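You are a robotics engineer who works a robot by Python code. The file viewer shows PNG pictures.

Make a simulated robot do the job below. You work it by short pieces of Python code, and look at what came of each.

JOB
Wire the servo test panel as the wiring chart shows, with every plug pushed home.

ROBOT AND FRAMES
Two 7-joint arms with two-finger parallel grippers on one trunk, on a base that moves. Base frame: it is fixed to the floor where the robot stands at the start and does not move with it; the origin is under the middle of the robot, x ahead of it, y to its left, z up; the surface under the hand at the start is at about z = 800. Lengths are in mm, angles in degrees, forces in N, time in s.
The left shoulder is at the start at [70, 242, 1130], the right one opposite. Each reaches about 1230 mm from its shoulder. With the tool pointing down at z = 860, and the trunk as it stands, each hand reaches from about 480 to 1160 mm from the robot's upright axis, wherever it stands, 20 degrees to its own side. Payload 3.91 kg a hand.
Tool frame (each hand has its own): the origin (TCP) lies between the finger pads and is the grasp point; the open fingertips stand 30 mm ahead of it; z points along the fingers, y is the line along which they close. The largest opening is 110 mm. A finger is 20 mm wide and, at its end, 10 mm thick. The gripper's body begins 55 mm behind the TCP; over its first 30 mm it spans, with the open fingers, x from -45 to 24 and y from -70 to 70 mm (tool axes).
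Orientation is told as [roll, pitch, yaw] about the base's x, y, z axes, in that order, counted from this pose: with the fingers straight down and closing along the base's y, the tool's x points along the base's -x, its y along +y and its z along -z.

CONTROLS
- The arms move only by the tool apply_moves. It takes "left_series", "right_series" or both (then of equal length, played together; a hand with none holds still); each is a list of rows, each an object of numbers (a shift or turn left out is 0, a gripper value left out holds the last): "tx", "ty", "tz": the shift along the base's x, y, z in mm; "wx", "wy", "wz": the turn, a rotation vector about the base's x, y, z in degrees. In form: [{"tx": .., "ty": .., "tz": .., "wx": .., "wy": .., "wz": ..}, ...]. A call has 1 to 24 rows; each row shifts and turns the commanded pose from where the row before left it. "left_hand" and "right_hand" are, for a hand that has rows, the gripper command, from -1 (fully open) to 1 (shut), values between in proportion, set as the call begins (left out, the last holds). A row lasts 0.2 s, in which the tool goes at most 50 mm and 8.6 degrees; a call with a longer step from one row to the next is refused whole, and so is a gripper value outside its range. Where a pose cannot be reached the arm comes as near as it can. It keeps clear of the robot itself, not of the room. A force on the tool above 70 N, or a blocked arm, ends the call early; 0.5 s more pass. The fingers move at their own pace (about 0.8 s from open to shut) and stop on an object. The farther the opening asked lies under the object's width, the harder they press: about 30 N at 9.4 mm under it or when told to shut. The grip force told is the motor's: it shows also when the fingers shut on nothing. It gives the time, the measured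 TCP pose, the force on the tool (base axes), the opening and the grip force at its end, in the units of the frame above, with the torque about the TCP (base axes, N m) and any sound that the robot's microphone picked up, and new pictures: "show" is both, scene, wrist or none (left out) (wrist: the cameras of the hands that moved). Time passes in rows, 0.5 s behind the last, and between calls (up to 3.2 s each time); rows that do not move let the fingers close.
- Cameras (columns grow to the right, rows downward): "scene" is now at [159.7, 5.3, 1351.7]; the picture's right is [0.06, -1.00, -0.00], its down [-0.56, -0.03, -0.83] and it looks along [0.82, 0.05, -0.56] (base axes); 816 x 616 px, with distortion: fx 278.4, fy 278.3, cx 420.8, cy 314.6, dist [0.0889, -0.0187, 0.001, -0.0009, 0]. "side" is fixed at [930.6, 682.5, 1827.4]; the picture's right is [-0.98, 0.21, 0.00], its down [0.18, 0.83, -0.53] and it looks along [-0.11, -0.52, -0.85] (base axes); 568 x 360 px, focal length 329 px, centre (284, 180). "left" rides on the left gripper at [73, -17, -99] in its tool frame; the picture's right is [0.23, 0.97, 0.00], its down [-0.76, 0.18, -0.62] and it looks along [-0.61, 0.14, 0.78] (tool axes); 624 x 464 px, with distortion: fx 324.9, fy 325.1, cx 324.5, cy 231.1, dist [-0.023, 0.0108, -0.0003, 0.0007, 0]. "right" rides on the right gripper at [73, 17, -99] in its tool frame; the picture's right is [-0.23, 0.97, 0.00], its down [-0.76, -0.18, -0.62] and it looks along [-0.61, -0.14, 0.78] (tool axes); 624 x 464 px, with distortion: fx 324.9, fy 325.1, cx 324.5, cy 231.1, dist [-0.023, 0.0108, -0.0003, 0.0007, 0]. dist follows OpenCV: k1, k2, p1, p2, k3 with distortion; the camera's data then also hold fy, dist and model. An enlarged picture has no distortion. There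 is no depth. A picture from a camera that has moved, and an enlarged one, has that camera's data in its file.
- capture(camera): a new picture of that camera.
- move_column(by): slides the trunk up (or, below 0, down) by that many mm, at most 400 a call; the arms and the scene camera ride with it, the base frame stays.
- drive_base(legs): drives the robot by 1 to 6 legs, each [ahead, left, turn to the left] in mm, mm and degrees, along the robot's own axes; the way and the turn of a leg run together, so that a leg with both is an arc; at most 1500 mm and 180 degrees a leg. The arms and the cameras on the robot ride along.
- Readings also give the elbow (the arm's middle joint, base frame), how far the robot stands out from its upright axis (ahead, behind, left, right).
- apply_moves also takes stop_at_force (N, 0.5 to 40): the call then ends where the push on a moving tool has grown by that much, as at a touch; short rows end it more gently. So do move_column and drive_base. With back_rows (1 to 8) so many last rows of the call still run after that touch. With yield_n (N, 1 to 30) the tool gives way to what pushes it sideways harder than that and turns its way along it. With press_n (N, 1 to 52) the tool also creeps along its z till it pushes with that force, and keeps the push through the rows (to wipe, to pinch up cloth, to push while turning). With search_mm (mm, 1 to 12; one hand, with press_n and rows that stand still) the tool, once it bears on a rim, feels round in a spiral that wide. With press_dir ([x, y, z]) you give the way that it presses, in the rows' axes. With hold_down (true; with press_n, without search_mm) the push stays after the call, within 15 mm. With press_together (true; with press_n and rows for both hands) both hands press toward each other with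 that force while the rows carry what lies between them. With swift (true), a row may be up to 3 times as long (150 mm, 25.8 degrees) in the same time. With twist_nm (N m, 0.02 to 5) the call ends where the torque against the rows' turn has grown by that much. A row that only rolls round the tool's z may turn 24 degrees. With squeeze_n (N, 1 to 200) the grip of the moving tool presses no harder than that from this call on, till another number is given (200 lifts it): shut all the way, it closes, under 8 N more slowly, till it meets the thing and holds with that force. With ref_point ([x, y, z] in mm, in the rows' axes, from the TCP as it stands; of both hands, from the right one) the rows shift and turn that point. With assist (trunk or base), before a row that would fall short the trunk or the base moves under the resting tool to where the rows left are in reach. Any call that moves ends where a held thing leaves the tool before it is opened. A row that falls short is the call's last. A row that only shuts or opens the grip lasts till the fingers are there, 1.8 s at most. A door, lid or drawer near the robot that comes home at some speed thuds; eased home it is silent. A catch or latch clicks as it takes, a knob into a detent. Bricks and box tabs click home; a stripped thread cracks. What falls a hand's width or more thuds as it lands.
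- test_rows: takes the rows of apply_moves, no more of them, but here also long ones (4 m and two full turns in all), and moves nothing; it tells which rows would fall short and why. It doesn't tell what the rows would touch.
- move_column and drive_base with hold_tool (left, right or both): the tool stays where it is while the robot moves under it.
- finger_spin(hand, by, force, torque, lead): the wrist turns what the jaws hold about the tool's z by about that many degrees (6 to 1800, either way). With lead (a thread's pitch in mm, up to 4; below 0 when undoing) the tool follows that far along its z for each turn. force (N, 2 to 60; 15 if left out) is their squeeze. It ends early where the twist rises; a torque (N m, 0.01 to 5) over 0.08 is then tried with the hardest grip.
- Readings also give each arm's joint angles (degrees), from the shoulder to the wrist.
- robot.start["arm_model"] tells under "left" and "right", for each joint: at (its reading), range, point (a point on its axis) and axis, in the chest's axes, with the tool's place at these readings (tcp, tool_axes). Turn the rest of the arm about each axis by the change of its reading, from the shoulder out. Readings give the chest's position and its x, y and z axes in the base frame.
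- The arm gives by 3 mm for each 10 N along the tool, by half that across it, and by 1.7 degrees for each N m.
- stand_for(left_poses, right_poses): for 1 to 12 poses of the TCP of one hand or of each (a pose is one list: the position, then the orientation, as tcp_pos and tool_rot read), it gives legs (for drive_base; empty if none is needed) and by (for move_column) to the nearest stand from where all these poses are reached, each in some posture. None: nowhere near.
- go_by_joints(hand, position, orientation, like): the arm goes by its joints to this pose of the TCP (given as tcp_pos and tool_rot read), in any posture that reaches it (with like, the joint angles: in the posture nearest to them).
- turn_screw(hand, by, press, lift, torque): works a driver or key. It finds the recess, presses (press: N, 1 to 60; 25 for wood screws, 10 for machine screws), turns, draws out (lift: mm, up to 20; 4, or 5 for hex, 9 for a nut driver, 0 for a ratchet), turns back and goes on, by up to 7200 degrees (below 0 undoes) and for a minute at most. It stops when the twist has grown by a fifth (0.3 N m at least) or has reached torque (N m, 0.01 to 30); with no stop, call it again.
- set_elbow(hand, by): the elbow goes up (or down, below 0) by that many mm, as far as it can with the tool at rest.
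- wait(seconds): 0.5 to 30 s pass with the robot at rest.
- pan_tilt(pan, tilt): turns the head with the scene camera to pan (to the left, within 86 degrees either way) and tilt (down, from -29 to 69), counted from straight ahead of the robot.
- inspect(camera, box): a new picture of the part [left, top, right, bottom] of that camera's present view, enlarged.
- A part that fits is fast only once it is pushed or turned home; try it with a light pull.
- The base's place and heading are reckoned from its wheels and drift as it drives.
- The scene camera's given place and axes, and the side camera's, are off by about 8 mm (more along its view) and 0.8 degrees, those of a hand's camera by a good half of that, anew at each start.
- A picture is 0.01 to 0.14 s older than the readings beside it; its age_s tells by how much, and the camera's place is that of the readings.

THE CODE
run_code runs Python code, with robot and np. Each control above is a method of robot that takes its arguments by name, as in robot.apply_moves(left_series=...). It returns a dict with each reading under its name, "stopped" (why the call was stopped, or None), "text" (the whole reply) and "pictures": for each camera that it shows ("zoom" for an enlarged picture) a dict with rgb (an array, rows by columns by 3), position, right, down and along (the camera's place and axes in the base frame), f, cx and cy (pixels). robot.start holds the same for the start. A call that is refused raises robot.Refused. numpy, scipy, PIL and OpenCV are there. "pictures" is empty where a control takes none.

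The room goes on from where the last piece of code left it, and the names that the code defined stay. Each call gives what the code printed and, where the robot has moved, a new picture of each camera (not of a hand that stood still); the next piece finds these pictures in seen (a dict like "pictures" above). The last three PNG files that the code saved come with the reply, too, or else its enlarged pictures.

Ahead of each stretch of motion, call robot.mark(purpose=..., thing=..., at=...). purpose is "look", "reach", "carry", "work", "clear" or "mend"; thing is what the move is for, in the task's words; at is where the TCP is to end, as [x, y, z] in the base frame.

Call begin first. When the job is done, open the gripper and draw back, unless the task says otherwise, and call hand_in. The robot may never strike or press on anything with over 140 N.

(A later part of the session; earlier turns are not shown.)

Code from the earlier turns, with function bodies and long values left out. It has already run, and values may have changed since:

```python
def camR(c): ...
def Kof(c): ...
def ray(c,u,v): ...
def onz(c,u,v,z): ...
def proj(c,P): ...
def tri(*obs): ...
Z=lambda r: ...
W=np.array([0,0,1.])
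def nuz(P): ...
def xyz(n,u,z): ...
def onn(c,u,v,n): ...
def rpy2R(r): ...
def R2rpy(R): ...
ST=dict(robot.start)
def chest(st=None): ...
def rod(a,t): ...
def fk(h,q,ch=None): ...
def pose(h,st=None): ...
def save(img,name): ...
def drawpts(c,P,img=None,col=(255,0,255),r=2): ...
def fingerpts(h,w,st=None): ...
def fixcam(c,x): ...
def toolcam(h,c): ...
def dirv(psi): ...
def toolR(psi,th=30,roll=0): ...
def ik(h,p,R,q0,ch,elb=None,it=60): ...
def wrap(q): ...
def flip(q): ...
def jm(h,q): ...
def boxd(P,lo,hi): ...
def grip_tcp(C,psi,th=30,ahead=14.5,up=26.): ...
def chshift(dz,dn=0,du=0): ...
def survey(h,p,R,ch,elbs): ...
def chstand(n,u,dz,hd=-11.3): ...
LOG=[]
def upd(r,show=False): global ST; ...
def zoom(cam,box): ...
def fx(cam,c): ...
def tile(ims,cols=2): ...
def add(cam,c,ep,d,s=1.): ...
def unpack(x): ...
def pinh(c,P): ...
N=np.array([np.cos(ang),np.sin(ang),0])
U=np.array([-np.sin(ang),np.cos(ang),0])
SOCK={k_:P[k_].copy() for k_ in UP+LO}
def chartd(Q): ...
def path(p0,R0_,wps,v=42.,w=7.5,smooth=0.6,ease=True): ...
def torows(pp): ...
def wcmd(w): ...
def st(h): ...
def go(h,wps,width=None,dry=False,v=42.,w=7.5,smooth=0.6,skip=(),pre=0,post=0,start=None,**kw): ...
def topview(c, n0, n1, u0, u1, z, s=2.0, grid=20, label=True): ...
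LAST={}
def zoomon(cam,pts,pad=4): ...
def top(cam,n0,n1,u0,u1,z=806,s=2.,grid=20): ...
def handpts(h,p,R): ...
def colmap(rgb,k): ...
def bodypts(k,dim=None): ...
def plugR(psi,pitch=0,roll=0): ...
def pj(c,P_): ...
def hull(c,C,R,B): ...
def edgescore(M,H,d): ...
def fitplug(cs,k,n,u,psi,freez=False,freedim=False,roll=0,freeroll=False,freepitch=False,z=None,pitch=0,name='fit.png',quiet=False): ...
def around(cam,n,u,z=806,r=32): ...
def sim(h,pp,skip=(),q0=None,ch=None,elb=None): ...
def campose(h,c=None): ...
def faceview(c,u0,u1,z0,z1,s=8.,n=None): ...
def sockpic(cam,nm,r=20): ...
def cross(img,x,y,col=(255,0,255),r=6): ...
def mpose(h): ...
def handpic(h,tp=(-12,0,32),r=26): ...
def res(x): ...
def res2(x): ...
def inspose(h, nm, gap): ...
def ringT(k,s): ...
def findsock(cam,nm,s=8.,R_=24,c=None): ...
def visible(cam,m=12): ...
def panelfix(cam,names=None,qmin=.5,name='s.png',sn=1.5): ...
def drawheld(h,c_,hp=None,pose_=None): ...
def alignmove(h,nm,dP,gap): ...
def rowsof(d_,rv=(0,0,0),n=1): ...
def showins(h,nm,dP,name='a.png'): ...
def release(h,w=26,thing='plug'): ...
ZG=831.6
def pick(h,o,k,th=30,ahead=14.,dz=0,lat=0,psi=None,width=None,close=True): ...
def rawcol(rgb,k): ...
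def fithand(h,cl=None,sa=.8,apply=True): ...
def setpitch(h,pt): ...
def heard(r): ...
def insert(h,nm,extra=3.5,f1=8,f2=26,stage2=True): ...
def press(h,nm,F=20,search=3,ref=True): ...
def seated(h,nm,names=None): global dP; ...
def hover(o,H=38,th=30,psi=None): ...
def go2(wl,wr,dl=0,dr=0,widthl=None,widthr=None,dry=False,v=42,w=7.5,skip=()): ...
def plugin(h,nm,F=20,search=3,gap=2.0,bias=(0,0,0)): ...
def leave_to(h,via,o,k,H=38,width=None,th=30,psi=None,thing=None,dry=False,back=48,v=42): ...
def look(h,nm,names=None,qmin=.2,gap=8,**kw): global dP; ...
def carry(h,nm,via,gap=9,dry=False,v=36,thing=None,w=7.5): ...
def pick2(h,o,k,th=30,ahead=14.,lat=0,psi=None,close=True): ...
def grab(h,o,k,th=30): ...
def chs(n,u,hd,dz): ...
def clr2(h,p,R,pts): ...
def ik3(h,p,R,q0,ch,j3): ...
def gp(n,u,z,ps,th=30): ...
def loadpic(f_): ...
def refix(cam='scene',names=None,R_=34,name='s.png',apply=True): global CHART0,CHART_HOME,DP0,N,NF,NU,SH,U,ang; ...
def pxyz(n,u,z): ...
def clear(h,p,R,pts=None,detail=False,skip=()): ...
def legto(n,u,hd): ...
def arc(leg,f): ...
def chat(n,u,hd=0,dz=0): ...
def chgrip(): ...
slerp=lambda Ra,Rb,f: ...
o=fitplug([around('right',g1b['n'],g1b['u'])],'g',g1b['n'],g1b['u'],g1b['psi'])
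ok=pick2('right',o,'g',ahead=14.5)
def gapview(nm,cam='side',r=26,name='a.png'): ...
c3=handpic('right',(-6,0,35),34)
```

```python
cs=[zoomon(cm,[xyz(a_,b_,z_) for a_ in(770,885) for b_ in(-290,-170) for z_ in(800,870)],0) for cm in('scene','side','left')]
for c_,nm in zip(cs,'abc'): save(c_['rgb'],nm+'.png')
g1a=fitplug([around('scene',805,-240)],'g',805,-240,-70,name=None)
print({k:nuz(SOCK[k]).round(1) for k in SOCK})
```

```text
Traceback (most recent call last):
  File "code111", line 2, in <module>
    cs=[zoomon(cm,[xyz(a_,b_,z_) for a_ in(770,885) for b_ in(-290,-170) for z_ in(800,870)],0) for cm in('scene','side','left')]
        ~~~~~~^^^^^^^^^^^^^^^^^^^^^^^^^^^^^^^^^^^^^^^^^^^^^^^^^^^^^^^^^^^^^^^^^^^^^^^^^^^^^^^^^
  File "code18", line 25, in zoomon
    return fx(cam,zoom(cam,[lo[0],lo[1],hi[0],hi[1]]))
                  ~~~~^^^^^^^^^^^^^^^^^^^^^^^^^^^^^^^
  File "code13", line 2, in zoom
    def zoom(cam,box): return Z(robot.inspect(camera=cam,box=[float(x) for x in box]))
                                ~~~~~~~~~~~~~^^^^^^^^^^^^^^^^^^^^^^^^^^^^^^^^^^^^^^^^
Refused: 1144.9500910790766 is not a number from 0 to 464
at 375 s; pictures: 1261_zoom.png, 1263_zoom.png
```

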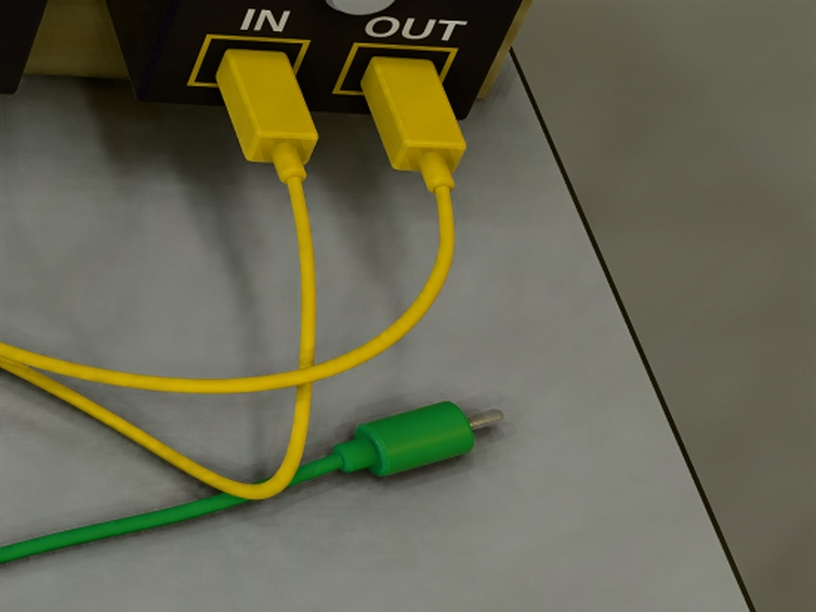

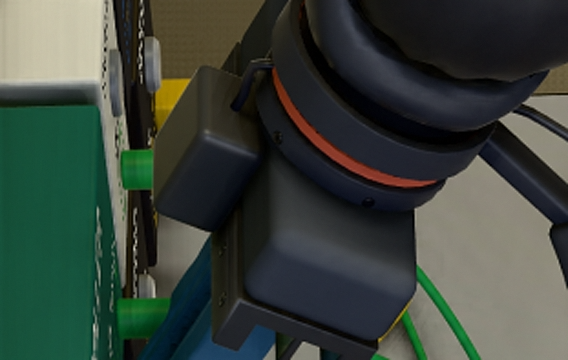

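```python
import glob,os
print(os.listdir('.')[:40]);print({k:v for k,v in seen['scene'].items() if k!='rgb'}.keys());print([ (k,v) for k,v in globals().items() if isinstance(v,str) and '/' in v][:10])
print(len(o['ims']),LAST.keys())
```

```text
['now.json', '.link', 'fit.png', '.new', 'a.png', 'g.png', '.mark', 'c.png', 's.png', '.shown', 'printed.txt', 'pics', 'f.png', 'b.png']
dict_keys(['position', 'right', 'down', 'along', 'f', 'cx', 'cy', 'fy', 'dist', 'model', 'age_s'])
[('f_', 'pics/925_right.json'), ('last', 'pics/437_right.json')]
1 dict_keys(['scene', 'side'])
at 375 s; pictures: none, as the robot has not moved
```

```python
fs=sorted(glob.glob('pics/*_right.png'),key=lambda s:int(s.split('/')[1].split('_')[0]))
for f_ in fs[-40:]:
    c_=loadpic(f_[:-4]);pz=nuz(c_['position'])
    if abs(pz[1]+260)<40 and pz[2]>900: cR=c_;fR=f_
print(fR);cS=fx('scene',loadpic('pics/1261_zoom'));cR=fx('right',cR)
cabS={'IN':[(297,185),(308,280),(304,400),(292,465),(262,492),(200,470),(100,412)],'OUT':[(443,195),(447,255),(420,318),(360,357),(305,374),(200,386),(100,378)]}
cabR={'IN':[(503,232),(516,197),(527,158),(533,110),(537,72),(545,67),(580,76),(623,84)],'OUT':[(430,240),(445,217),(480,190),(527,161),(570,140),(623,119)]}
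for k_ in cabS:
    A=np.array(cabR[k_],float);t=np.linspace(0,len(A)-1,300);A=np.c_[np.interp(t,range(len(A)),A[:,0]),np.interp(t,range(len(A)),A[:,1])]
    for uv in cabS[k_]:
        rs=[tri((cS,*uv),(cR,*a_)) for a_ in A];i_=int(np.argmin([r_[1].sum() for r_ in rs]));print(k_,uv,nuz(rs[i_][0]).round(),rs[i_][1].round(1),A[i_].round())
g1a=fitplug([around('scene',805,-240)],'g',805,-240,-70,name=None);print({k:nuz(SOCK[k]).round(1) for k in SOCK})
```

```text
pics/1205_right.png
IN (297, 185) [ 843. -207.  858.] [0.1 0.1] [504. 229.]
IN (308, 280) [ 820. -205.  851.] [0. 0.] [516. 198.]
IN (304, 400) [ 796. -200.  835.] [0.1 0.1] [529. 138.]
IN (292, 465) [ 785. -197.  823.] [0.1 0.1] [534.  98.]
IN (262, 492) [ 772. -183.  832.] [0. 0.] [599.  80.]
IN (200, 470) [ 795. -182.  800.] [0. 0.] [545.  67.]
IN (100, 412) [ 810. -160.  800.] [0. 0.] [585.  77.]
OUT (443, 195) [ 844. -247.  856.] [0.3 0.3] [430. 240.]
OUT (447, 255) [ 827. -242.  855.] [0. 0.] [439. 227.]
OUT (420, 318) [ 810. -230.  852.] [0. 0.] [464. 202.]
OUT (360, 357) [ 801. -213.  847.] [0. 0.] [503. 176.]
OUT (305, 374) [ 798. -199.  843.] [0. 0.] [537. 156.]
OUT (200, 386) [ 796. -173.  838.] [0. 0.] [602. 127.]
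OUT (100, 378) [ 807. -154.  827.] [3.3 3.3] [623. 119.]
plug g n,u,psi,z [ 804.3 -239.3  -71.8  806.5] dim [27.4 13.  13. ] roll,pitch [0. 0.] score 0.63
{'MAIN': array([882.3, 304.9, 966.7]), 'AUX': array([882.3, 265. , 966.7]), 'LAMP': array([882.3, 201.2, 966.7]), 'POWER': array([882.3, 138. , 966.7]), 'BUS': array([882.3,  98.1, 966.7]), 'USB': array([882.3,  58.1, 966.7]), 'STOP': array([882.3,  18.2, 966.7]), 'TOUCH': array([882.3, -21.8, 966.7]), 'PAD': array([882.3, -91.9, 966.7]), 'CAM': array([ 882.3, -171.8,  966.7]), 'SW': array([ 882.3, -252.1,  966.7]), 'BASE_IN': array([882.3, 292.7, 856.9]), 'BASE_OUT': array([882.3, 252.8, 856.9]), 'ELBOW_IN': array([882.3, 167.9, 856.9]), 'ELBOW_OUT': array([882.3, 127.9, 856.9]), 'SH_IN': array([882.3,  43.1, 856.9]), 'SH_OUT': array([882.3,   3.2, 856.9]), 'GRIP_IN': array([882.3, -81.9, 856.9]), 'GRIP_OUT': array([ 882.3, -121.8,  856.9]), 'WRIST_IN': array([ 882.3, -206.8,  856.9]), 'WRIST_OUT': array([ 882.3, -246.8,  856.9])}
at 375 s; pictures: 1266_zoom.png
```

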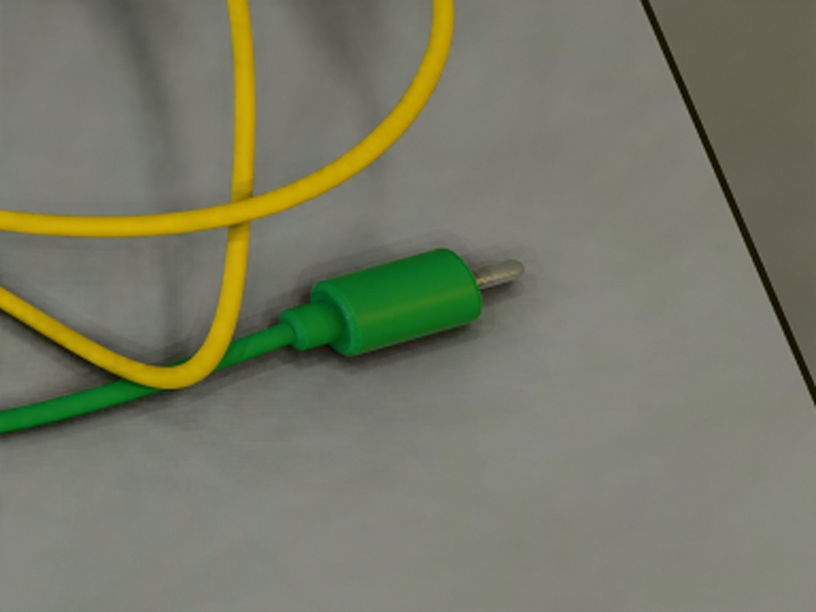

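```python
psi=-62;Rt=toolR(psi);pg=g1a['C']-dirv(psi)*14.5;pg[2]=ZG;lat=Rt[:,1];print(nuz(lat),nuz(pg))
ps=pg-36*lat+W*19
p,R=campose('right')
wp=[(p-48*R[:,2],R),(xyz(765,-110,1030),toolR(-20)),(xyz(752,-240,950),toolR(-55)),(ps+W*35,Rt),(ps,Rt)]
pp=go('right',wp,dry=True,start=(p,R));s_=sim('right',pp)
if s_['jm'][0]>=3:
    release('right',24,thing='green lead plug in CONTROLLER STOP')
    robot.mark(purpose='reach',thing='green lead plug',at=pg.tolist())
    r=go('right',wp,start=campose('right'),v=40)
    o=fitplug([around('right',g1a['n'],g1a['u'])],'g',g1a['n'],g1a['u'],g1a['psi'])
```

```text
[0.88 0.47 0.  ] [ 797.45 -226.5   831.6 ]
13 rows {'q': [65.0, 58.0, -108.0, 110.0, -144.0, 79.0, -46.0], 'elbow': [487.0, -519.0, 1292.0], 'clear': {'panel': (42, 'hand', 0)}, 'jm': (15, 4, 4), 'err': 0.0} | every row is in reach
right t 379.7 tcp nuz [ 766.02 -242.67  850.1 ] rpy [0.0, -30.1, -72.3] w 24.3 gf 0.1 F nuz [ 0.2   0.04 -0.4 ] T [0.0, 0.03, -0.02] q [  65.   58. -107.  110. -145.   79.  -47.] elb [ 485. -516. 1284.]
plug g n,u,psi,z [ 804.3 -238.1  -71.6  806.5] dim [27.4 13.  13. ] roll,pitch [0. 0.] score 0.62
at 380 s; pictures: scene, right, side, fit.png
```

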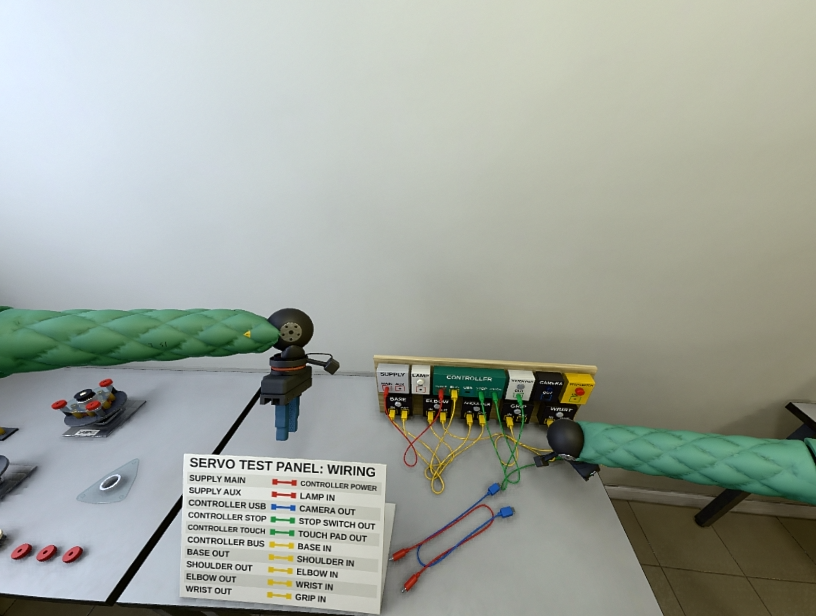

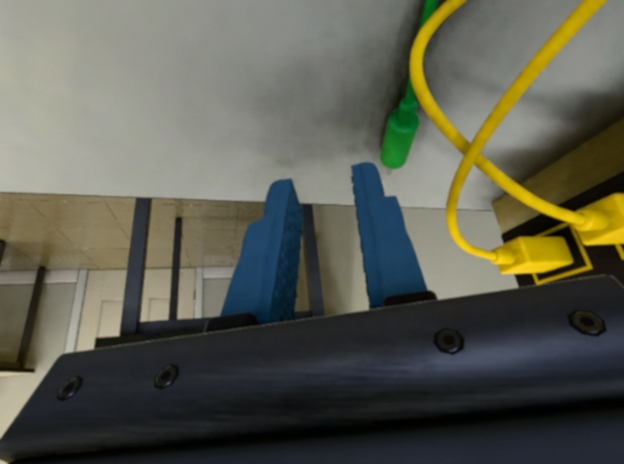

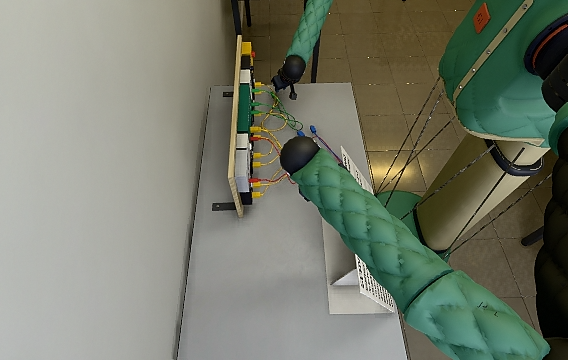

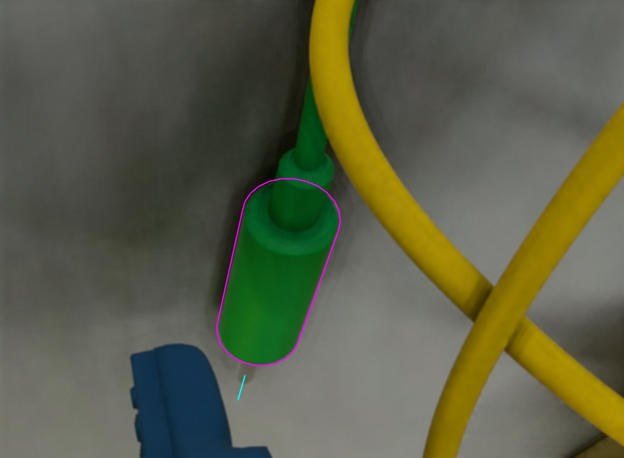

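```python
pg=o['C']-dirv(psi)*14.5+lat*.7;pg[2]=ZG+17.5
r=go('right',[(pg,Rt)],v=14,start=campose('right'))
o2=fitplug([around('right',o['n'],o['u'])],'g',o['n'],o['u'],o['psi'],name='b.png')
if np.hypot(o2['n']-o['n'],o2['u']-o['u'])<5:
    ok=pick2('right',o2,'g',ahead=14.5,psi=-64,lat=.6)
    if ok: fithand('right')
    c_=handpic('right',(-6,0,35),45);save(c_['rgb'],'a.png')
```

```text
right t 381.0 tcp nuz [ 799.04 -224.69  851.2 ] rpy [0.1, -30.1, -72.4] w 24.2 gf 0.1 F nuz [-0.25  0.26 -1.2 ] T [-0.02, -0.02, 0.03] q [  65.   54. -106.  106. -143.   79.  -47.] elb [ 511. -500. 1279.]
plug g n,u,psi,z [ 805.3 -238.1  -71.9  806.5] dim [27.4 13.  13. ] roll,pitch [0. 0.] score 0.52
STOPPED stopped in row 7 (right hand): the force on the tool changed by as much as was asked; the commanded pose now lies on the row's line, as far along as the tool got
right t 383.2 tcp nuz [ 798.57 -224.36  830.5 ] rpy [0.0, -30.6, -74.8] w 24.3 gf 0.0 F nuz [-1.43  0.05  0.2 ] T [-0.02, 0.0, 0.01] q [  64.   53. -106.  104. -143.   79.  -45.] elb [ 516. -491. 1266.]
right t 383.7 tcp nuz [ 798.71 -224.03  830.6 ] rpy [0.0, -30.6, -74.8] w 11.4 gf 29.6 F nuz [0.13 0.43 2.5 ] T [0.03, -0.04, -0.03] q [  64.   53. -106.  104. -143.   79.  -45.] elb [ 516. -491. 1266.]
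in hand (ahead, side, up) [ 15.86   0.   -24.16]
held fit ahead,side,up,pitch [ 16.15   0.14 -24.51   0.81] score 0.38 (at grip [ 15.86   0.   -24.16] )
at 384 s; pictures: scene, right, side, b.png, a.png
```

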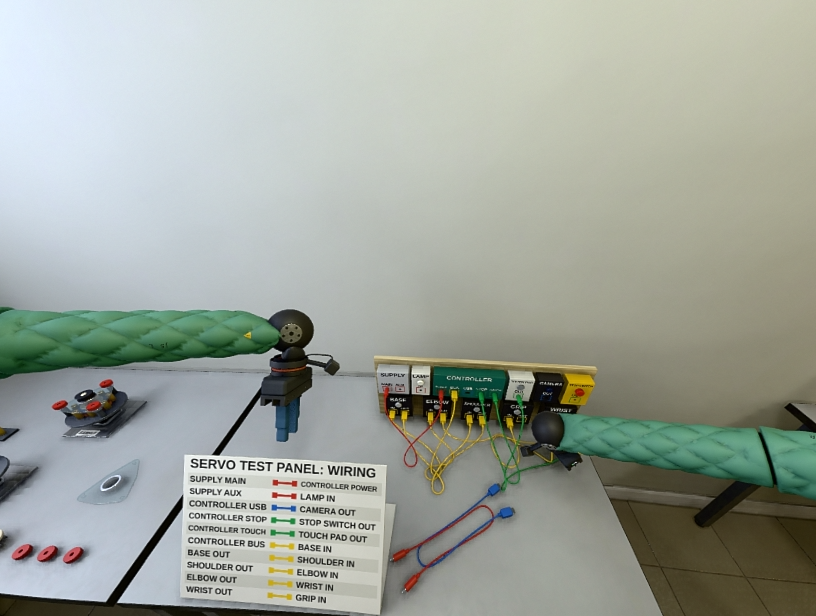

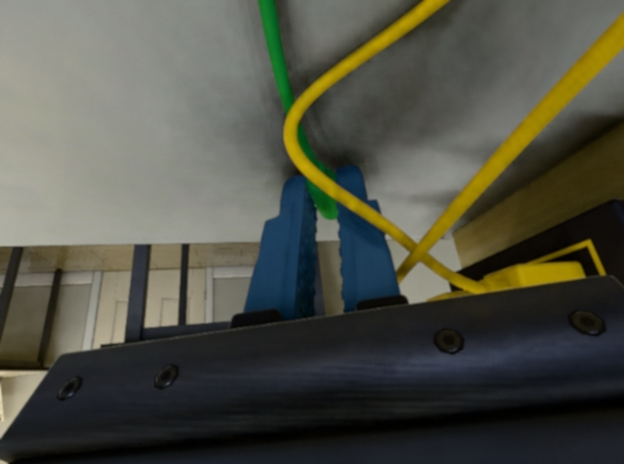

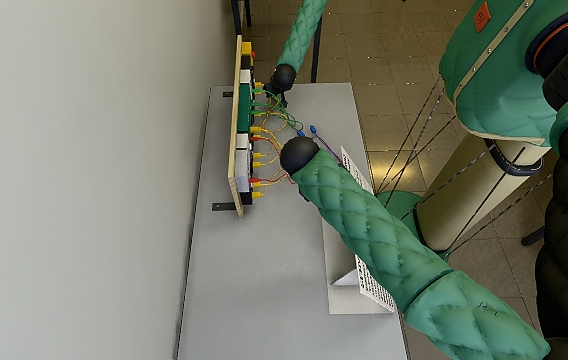

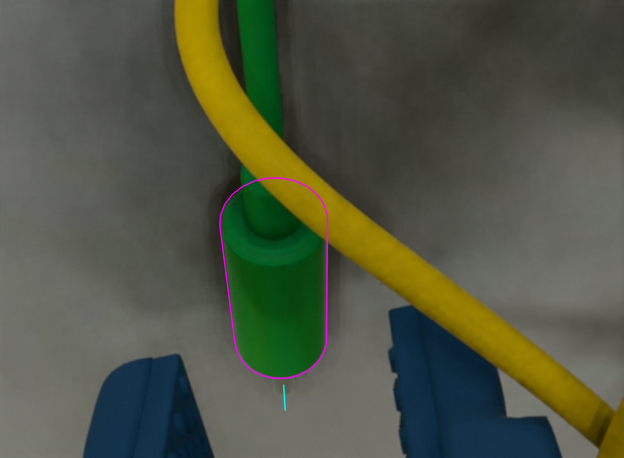

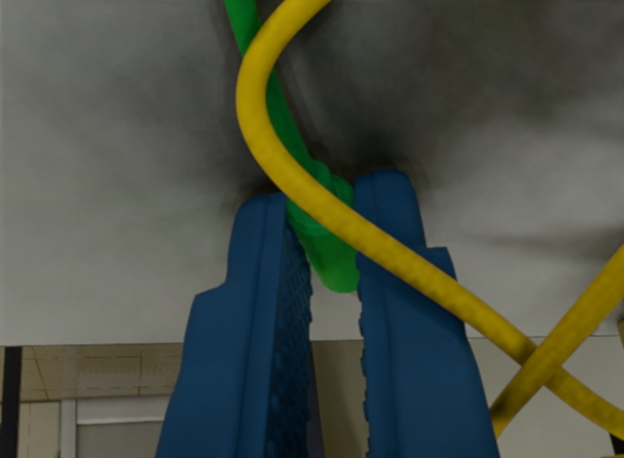

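```python
p,R=campose('right')
via=[(p-N*8+W*5,R),(p-N*58-U*12+W*10,R),(xyz(735,-245,905),toolR(-42)),(xyz(775,-252,988),toolR(-3))]
pp=carry('right','SW',via,dry=True,v=28);s_=sim('right',pp)
if s_['jm'][0]>=3:
    r=carry('right','SW',via,v=28);look('right','SW')
```

```text
14 rows {'q': [82.0, 70.0, -113.0, 116.0, -137.0, 49.0, -112.0], 'elbow': [417.0, -576.0, 1392.0], 'clear': {'panel': (32, 'hand', 0), 'table': (59, 'cam', 0)}, 'jm': (13, 5, 5), 'err': 0.0} | every row is in reach
right t 387.1 tcp nuz [ 829.68 -252.97  992.5 ] rpy [0.1, -29.4, -10.4] w 11.4 gf 30.4 F nuz [0.24 0.35 0.4 ] T [-0.03, -0.03, 0.0] q [  81.   70. -112.  116. -138.   49. -112.] elb [ 419. -574. 1390.]
reading offset [ 0.36 -0.33 -0.99]
held fit ahead,side,up,pitch [ 16.16   0.21 -24.93   0.34] score 0.27 (at grip [ 15.86   0.   -24.16] )
   CAM q 0.80 [0.72 0.75]
   SW q 0.39 [0.94 1.  ]
   GRIP_OUT q 0.81 [ 0.73 -0.02]
panel shift [0.14 0.86 0.83]
align by [6.61 1.5  1.57] [ 0.06 -0.57 -0.11]
at 387 s; pictures: scene, right, side, s.png, a.png
```

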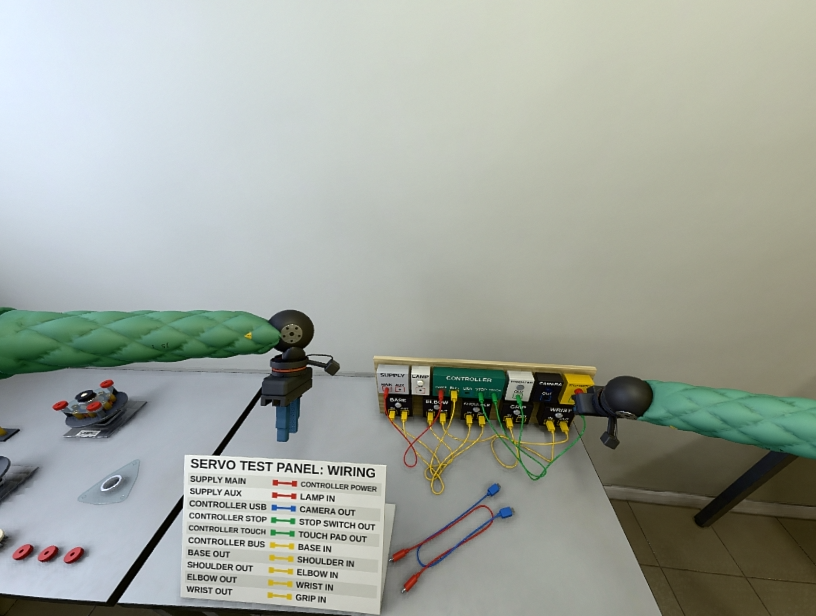

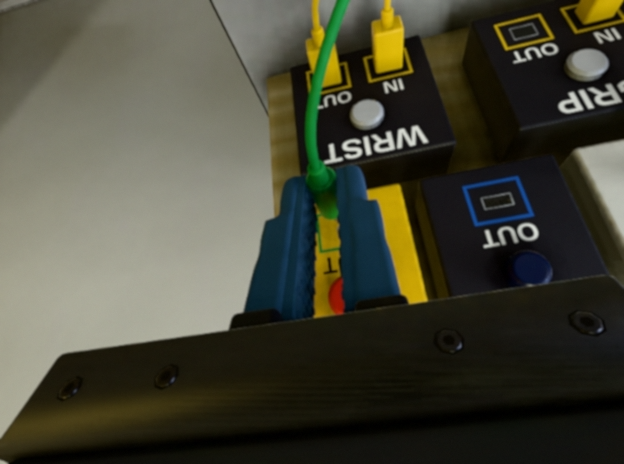

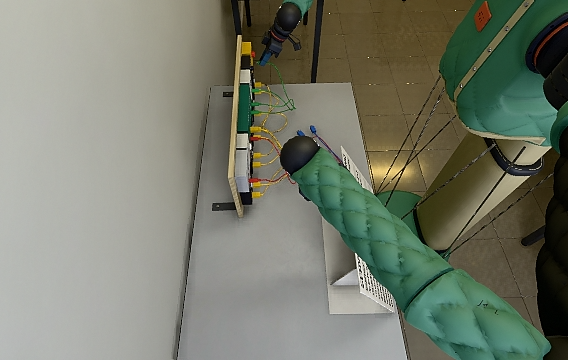

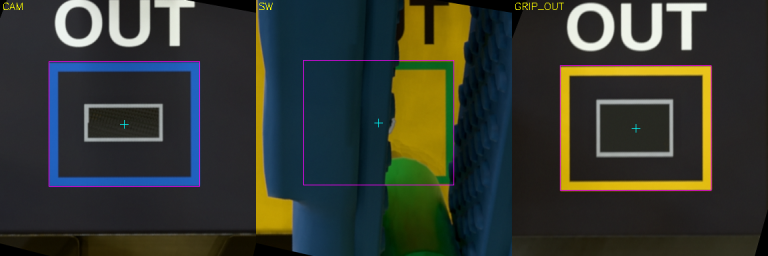

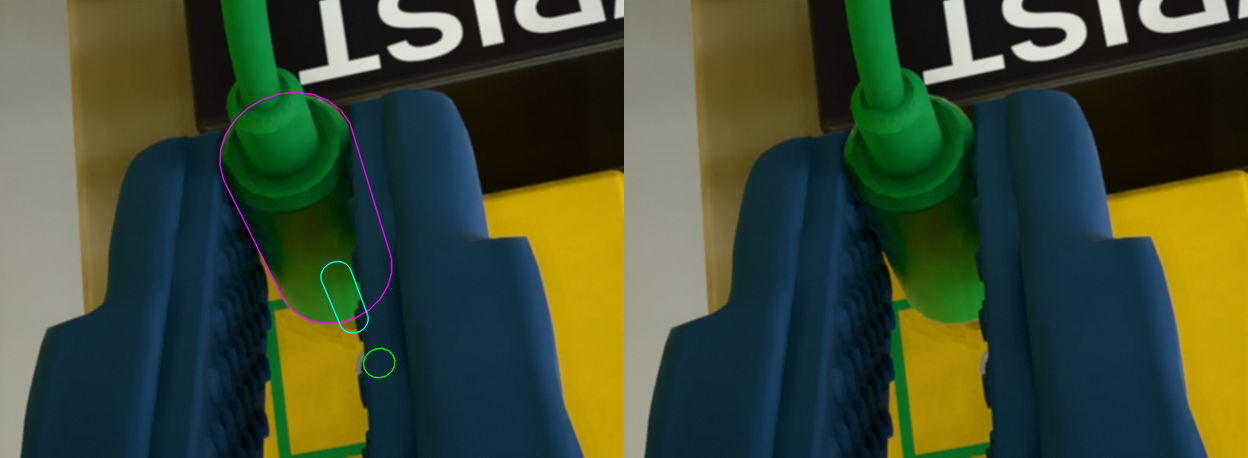

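```python
r=plugin('right','SW',gap=2.5,bias=(0,0,.3))
seated('right','SW',['CAM','GRIP_OUT'])
c_=gapview('SW',r=50)
ra=fitplug([around('scene',543,228)],'r',543,228,115,name=None);ra['psi']-=360
via=[(xyz(750,-190,1060),toolR(-50)),(xyz(660,-30,1030),toolR(-130)),(xyz(575,140,960),toolR(-210)),(xyz(552,200,915),toolR(ra['psi']))]
pp=leave_to('right',via,ra,'r',dry=True)
```

```text
align by [6.11 1.5  1.87] [ 0.06 -0.57 -0.11]
STOPPED stopped in row 3 (right hand): it sank and bears again, or is held from two sides; the commanded pose is now the measured one
right t 393.8 tcp nuz [ 849.76 -249.94  995.8 ] rpy [0.0, -28.6, -10.3] w 11.1 gf 30.1 F nuz [-4.79  0.05  2.8 ] T [0.0, 0.05, -0.01] q [  82.   68. -112.  113. -135.   49. -114.] elb [ 434. -569. 1387.]
heard snap went [6.75 0.31 0.7 ] dt 5.3
body front rel. socket [-2.06  0.22  0.73]
   CAM q 0.79 [0.37 0.24]
   GRIP_OUT q 0.63 [ 0.37 -0.26]
panel shift nuz [-0.52  0.04  0.47] res 0.08727226490932338
held fit ahead,side,up,pitch [ 16.17   0.12 -25.19   1.99] score 0.28 (at grip [ 15.86   0.   -24.16] )
seated: body front rel. socket [-1.4   0.95  1.22] axis [1.   0.   0.01]
plug r n,u,psi,z [543.  227.9 115.8 806.5] dim [27.4 13.  13. ] roll,pitch [0. 0.] score 0.57
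37 rows {'q': [36.0, 35.0, -81.0, 120.0, -121.0, 66.0, 142.0], 'elbow': [481.0, -362.0, 1064.0], 'clear': {'chart': (29, 'hand', 35), 'panel': (43, 'hand', 0)}, 'jm': (4, 6, 15), 'err': 0.0} | every row is in reach
at 394 s; pictures: scene, right, side, a.png
```

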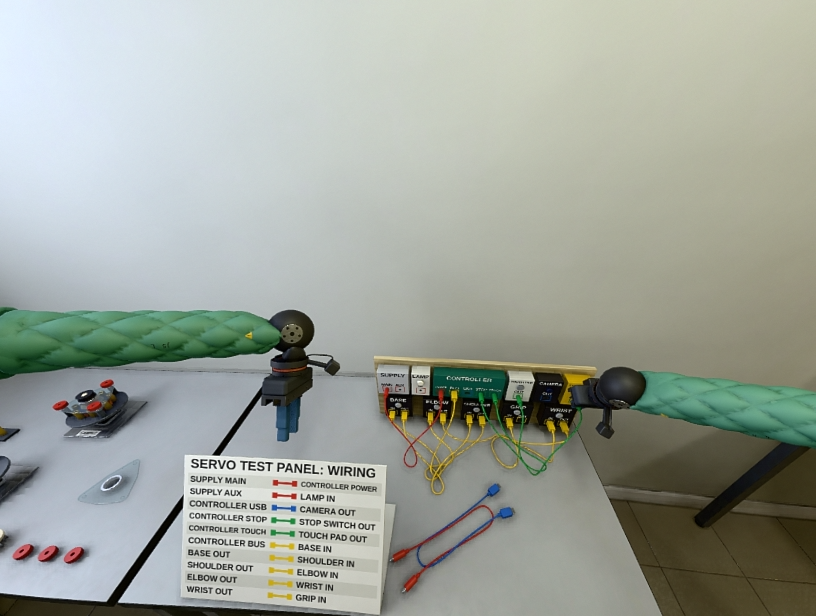

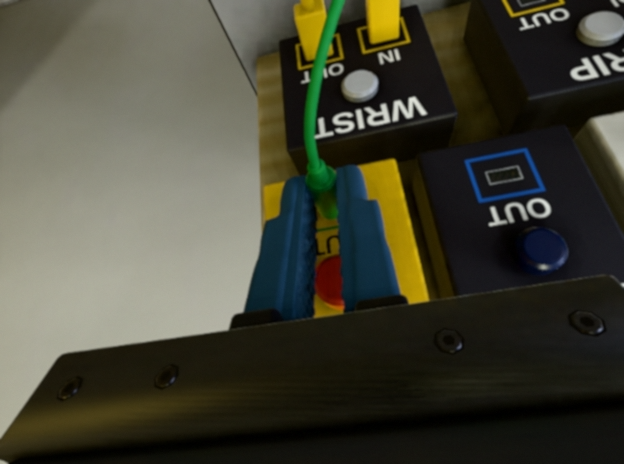

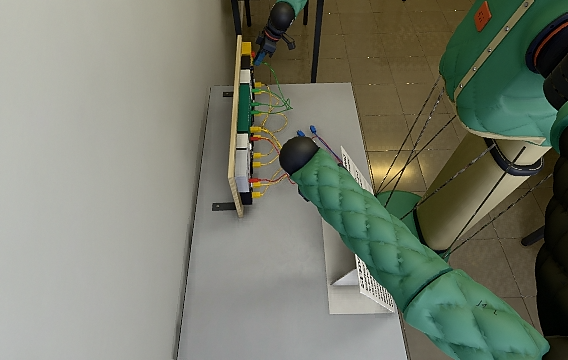

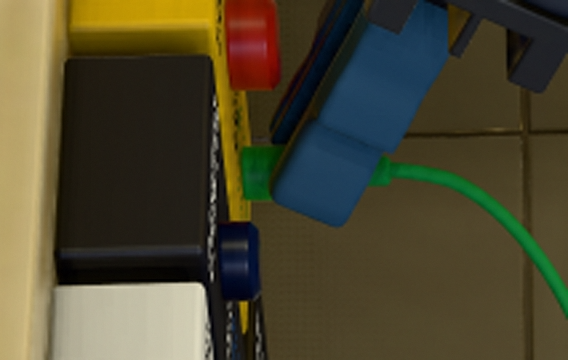

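```python
p,R=campose('right');ph,Rh=hover(ra,38)
wp=[(p-48*R[:,2],R),(xyz(745,-205,1020),toolR(-40)),(xyz(660,-80,940),toolR(-110)),(xyz(590,90,925),toolR(-190)),(xyz(556,196,905),Rh),(ph,Rh)]
pp=go('right',wp,dry=True,start=(p,R),w=8.2);s_=sim('right',pp)
if s_['jm'][0]>=5 and s_['clear']['chart'][0]>20:
    release('right',26,thing='green lead plug in STOP SWITCH OUT')
    robot.mark(purpose='reach',thing='red lead plug',at=(ph-W*38).tolist())
    r=go('right',wp,start=campose('right'),w=8.2)
    o=fitplug([around('right',ra['n'],ra['u'])],'r',ra['n'],ra['u'],ra['psi'])
```

```text
34 rows {'q': [30.0, 34.0, -75.0, 120.0, -123.0, 71.0, 139.0], 'elbow': [448.0, -355.0, 1037.0], 'clear': {'chart': (29, 'hand', 33), 'panel': (40, 'hand', 0)}, 'jm': (8, 6, 15), 'err': 0.0} | every row is in reach
right t 404.4 tcp nuz [549.84 215.1  870.8 ] rpy [0.3, -30.1, 105.0] w 26.0 gf 0.1 F nuz [-0.71 -0.03 -0.4 ] T [-0.04, 0.0, 0.0] q [  37.   35.  -82.  120. -121.   65.  142.] elb [ 486. -362. 1069.]
plug r n,u,psi,z [ 543.6  230.2 -244.2  806.5] dim [27.4 13.  13. ] roll,pitch [0. 0.] score 0.49
at 404 s; pictures: scene, right, side, fit.png
```

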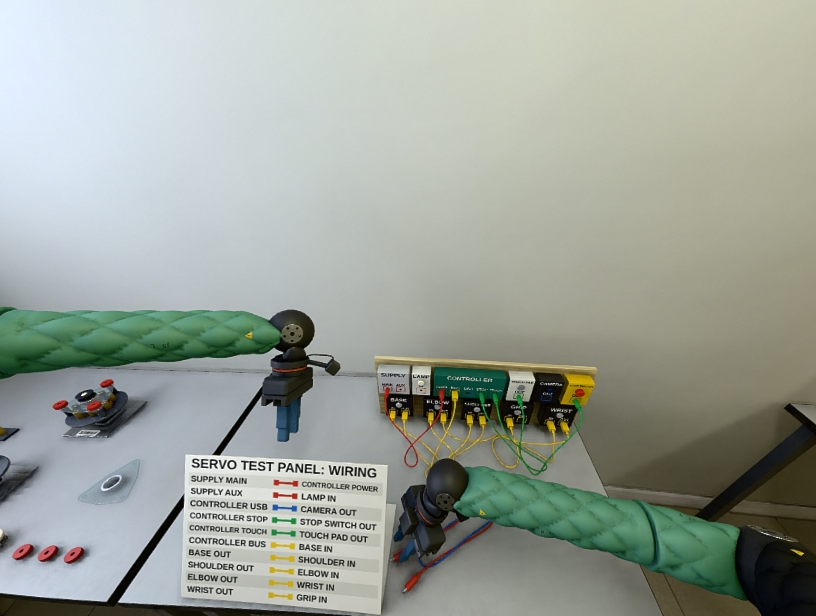

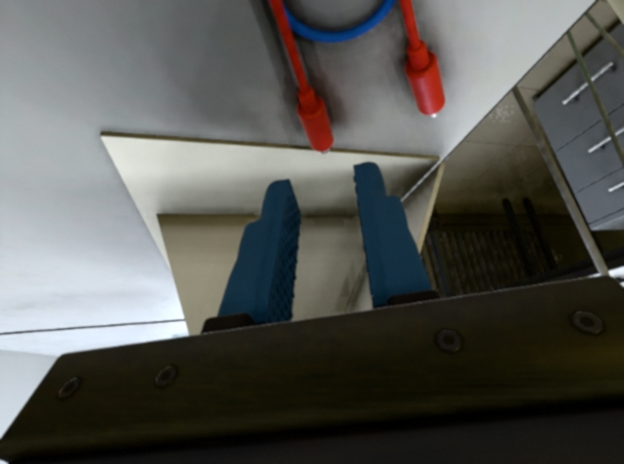

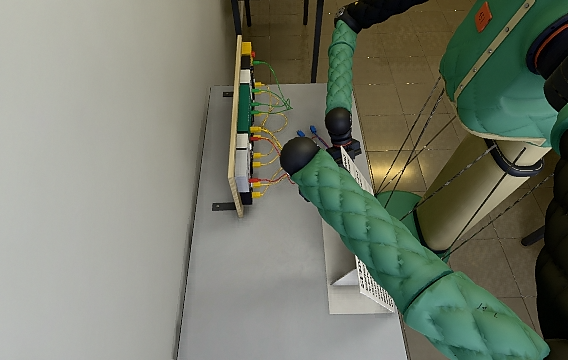

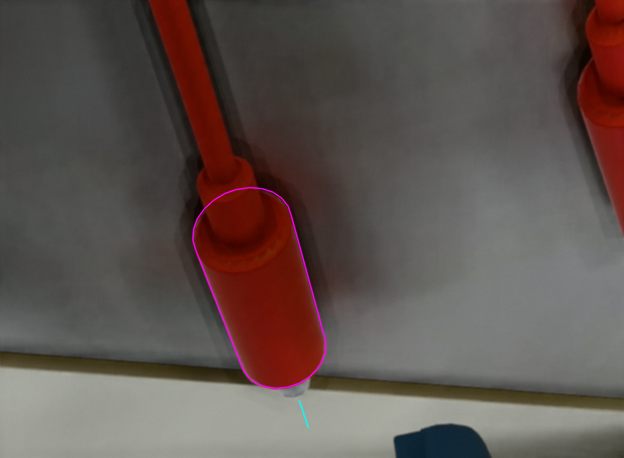

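```python
ok=pick2('right',o,'r',ahead=14.5)
if ok:
    fithand('right');c_=handpic('right',(-6,0,35),34);save(c_['rgb'],'a.png')
    p,R=campose('right')
    via=[(p-40*R[:,2],R),(xyz(630,130,950),toolR(-205)),(xyz(725,110,1010),toolR(-135)),(xyz(785,160,1025),toolR(-60)),(xyz(805,245,1003),toolR(-4))]
    pp=carry('right','AUX',via,dry=True,v=34,w=8.2)
    q_=np.array(ST['right_joint angles'],float);print([np.round(ik('right',p_,R_,q_,chest())[0][5]) for p_,R_ in pp[:1]])
```

```text
STOPPED stopped in row 7 (right hand): the force on the tool changed by as much as was asked; the commanded pose now lies on the row's line, as far along as the tool got
right t 406.9 tcp nuz [549.72 217.41 831.8 ] rpy [0.0, -30.0, 105.3] w 26.0 gf 0.1 F nuz [-0.85  0.76  0.5 ] T [0.0, 0.03, -0.05] q [  36.   34.  -84.  116. -123.   62.  140.] elb [ 477. -358. 1057.]
right t 408.2 tcp nuz [548.05 217.11 831.2 ] rpy [-0.2, -30.1, 105.6] w 11.5 gf 30.3 F nuz [ 0.1   0.02 -0.3 ] T [-0.01, 0.02, 0.01] q [  36.   34.  -84.  116. -122.   62.  139.] elb [ 478. -358. 1059.]
in hand (ahead, side, up) [ 14.08   0.   -24.8 ]
held fit ahead,side,up,pitch [ 14.22  -0.09 -24.93  -0.53] score 0.33 (at grip [ 14.08   0.   -24.8 ] )
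33 rows {'q': [85.0, 15.0, -116.0, 106.0, -135.0, 72.0, -73.0], 'elbow': [730.0, -189.0, 1377.0], 'clear': {'chart': (39, 'hand', 0), 'panel': (23, 'cam', 13)}, 'jm': (5, 6, 16), 'err': 0.0} | every row is in reach
[np.float64(63.0)]
at 408 s; pictures: scene, right, side, a.png
```

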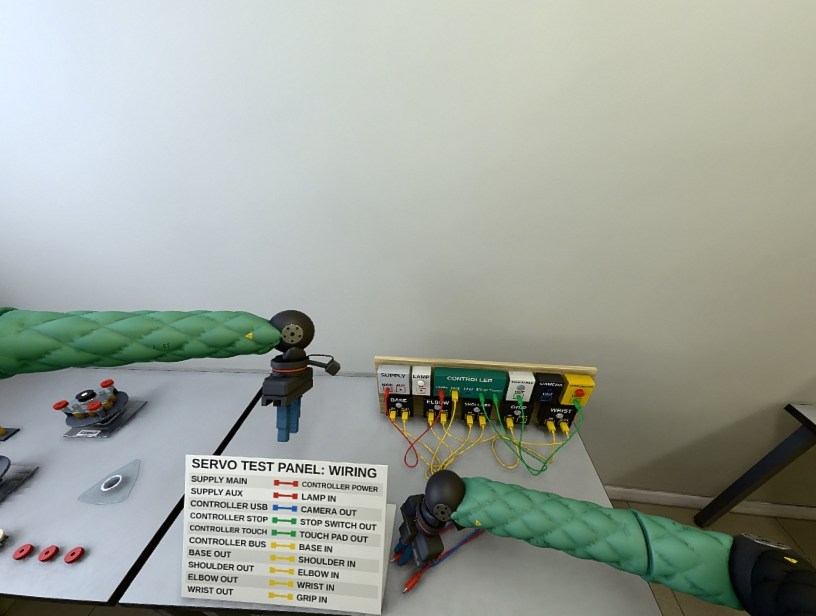

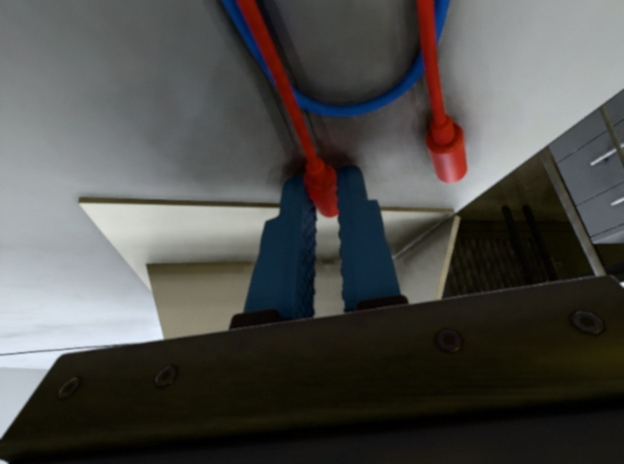

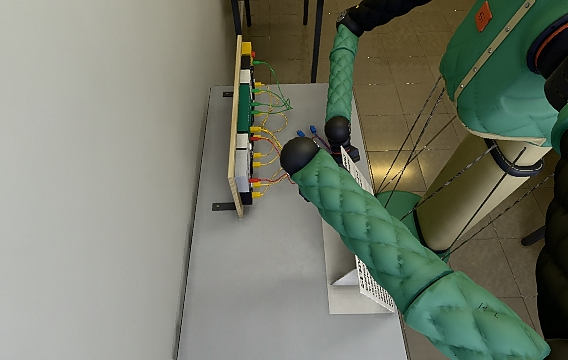

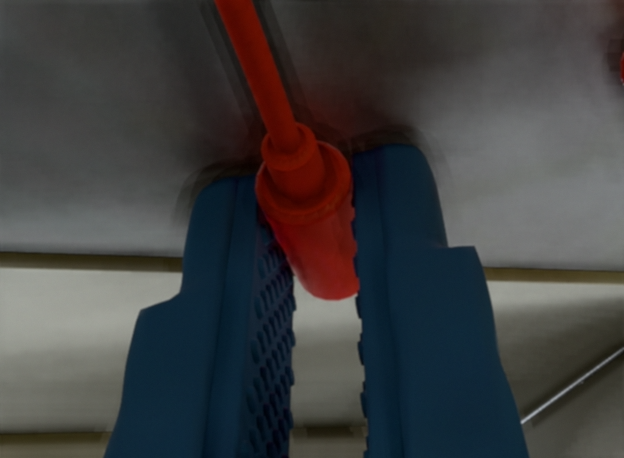

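```python
via=[(p-40*R[:,2],R),(xyz(620,125,935),toolR(-205)),(xyz(690,95,972),toolR(-135)),(xyz(765,140,1010),toolR(-65)),(xyz(803,240,1003),toolR(-4))]
pp=carry('right','AUX',via,dry=True,v=34,w=8.2);s_=sim('right',pp)
if s_['jm'][0]>=5 and s_['clear']['panel'][0]>35:
    r=carry('right','AUX',via,v=34,w=8.2);look('right','AUX')
```

```text
34 rows {'q': [86.0, 15.0, -116.0, 106.0, -135.0, 71.0, -73.0], 'elbow': [731.0, -186.0, 1383.0], 'clear': {'chart': (39, 'hand', 0), 'panel': (38, 'hand', 33), 'table': (69, 'cam', 0)}, 'jm': (7, 6, 17), 'err': 0.0} | every row is in reach
right t 416.2 tcp nuz [834.89 265.08 991.2 ] rpy [0.1, -30.7, -10.8] w 11.6 gf 30.0 F nuz [ 0.55 -0.81  0.7 ] T [0.01, -0.03, 0.01] q [  91.   12. -122.  106. -133.   67.  -68.] elb [ 738. -167. 1419.]
reading offset [ 0.36  0.27 -1.55]
held fit ahead,side,up,pitch [ 14.18   0.09 -25.27   0.05] score 0.33 (at grip [ 14.08   0.   -24.8 ] )
   AUX q 0.17 [2.04 0.37]
   LAMP q 0.79 [1.8 0.5]
panel shift [0.26 1.62 0.35]
align by [7.61 0.15 2.22] [-0.05  0.59  0.31]
at 426 s; pictures: scene, right, side, s.png, a.png
```

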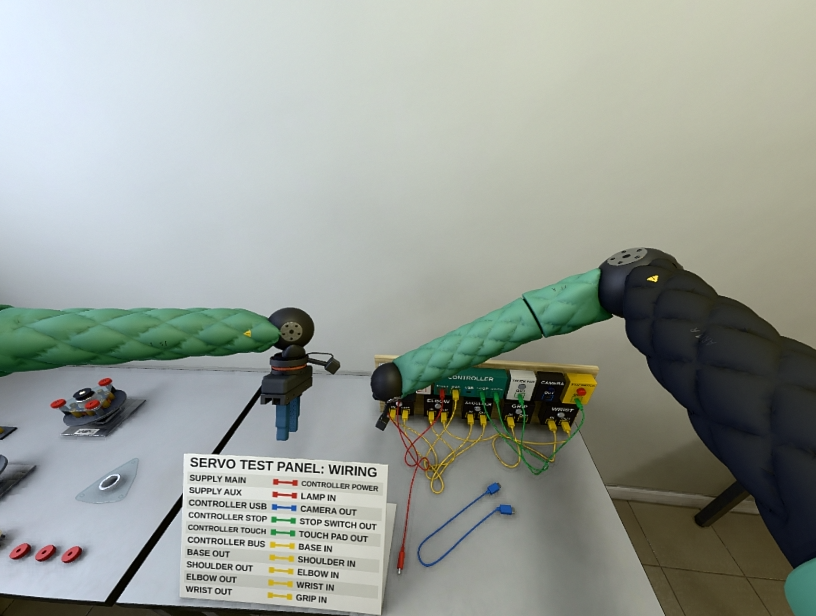

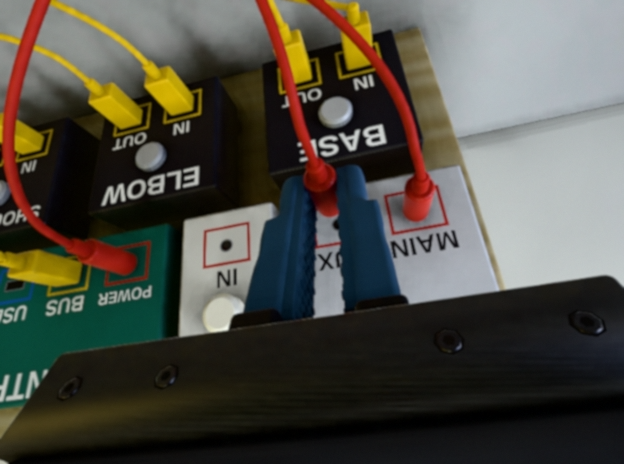

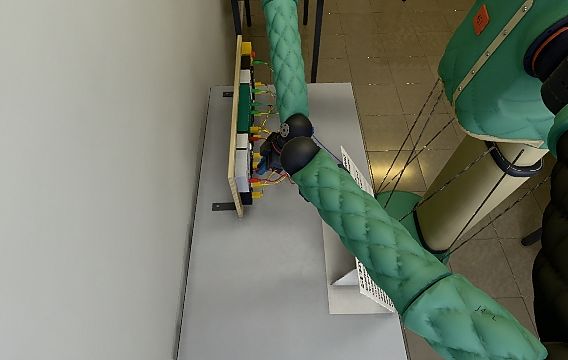

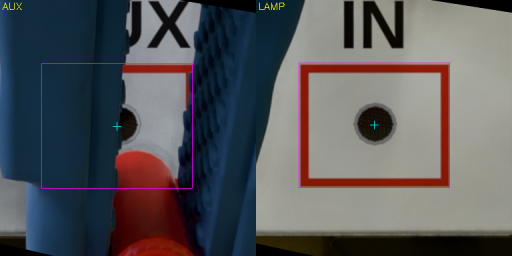

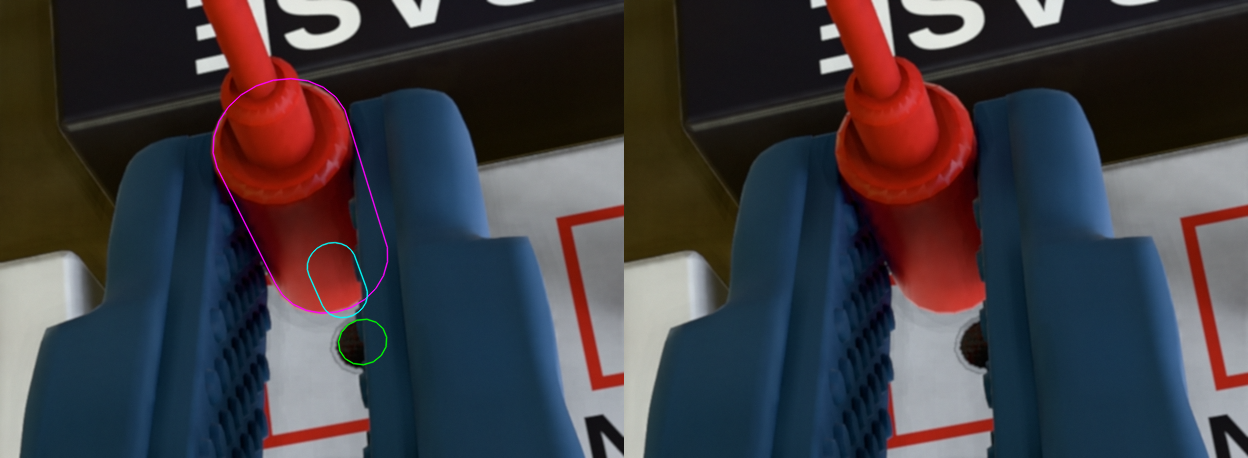

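```python
r=plugin('right','AUX',gap=2.5,bias=(0,.1,.6))
seated('right','AUX',['LAMP'])
save(top('scene',440,860,-100,320,z=806,s=2.2,grid=20),'a.png')
```

```text
align by [7.11 0.24 2.82] [-0.05  0.6   0.31]
STOPPED stopped in row 3 (right hand): it sank and bears again, or is held from two sides; the commanded pose is now the measured one
right t 432.5 tcp nuz [855.64 266.1  994.4 ] rpy [-0.6, -28.9, -10.1] w 11.6 gf 30.0 F nuz [-5.5  -0.49  2.5 ] T [-0.05, -0.01, 0.01] q [  91.   12. -121.  104. -129.   66.  -72.] elb [ 739. -168. 1424.]
heard snap went [ 7.12 -0.03  0.5 ] dt 4.1
body front rel. socket [ 0.27 -0.58  1.92]
   LAMP q 0.78 [0.95 1.94]
panel shift nuz [0.14 0.87 1.86] res 0.0029785724842241734
held fit ahead,side,up,pitch [ 14.13  -0.09 -25.15   0.14] score 0.34 (at grip [ 14.08   0.   -24.8 ] )
seated: body front rel. socket [0.29 0.05 0.51] axis [ 1.   -0.   -0.02]
at 434 s; pictures: scene, right, side, a.png
```

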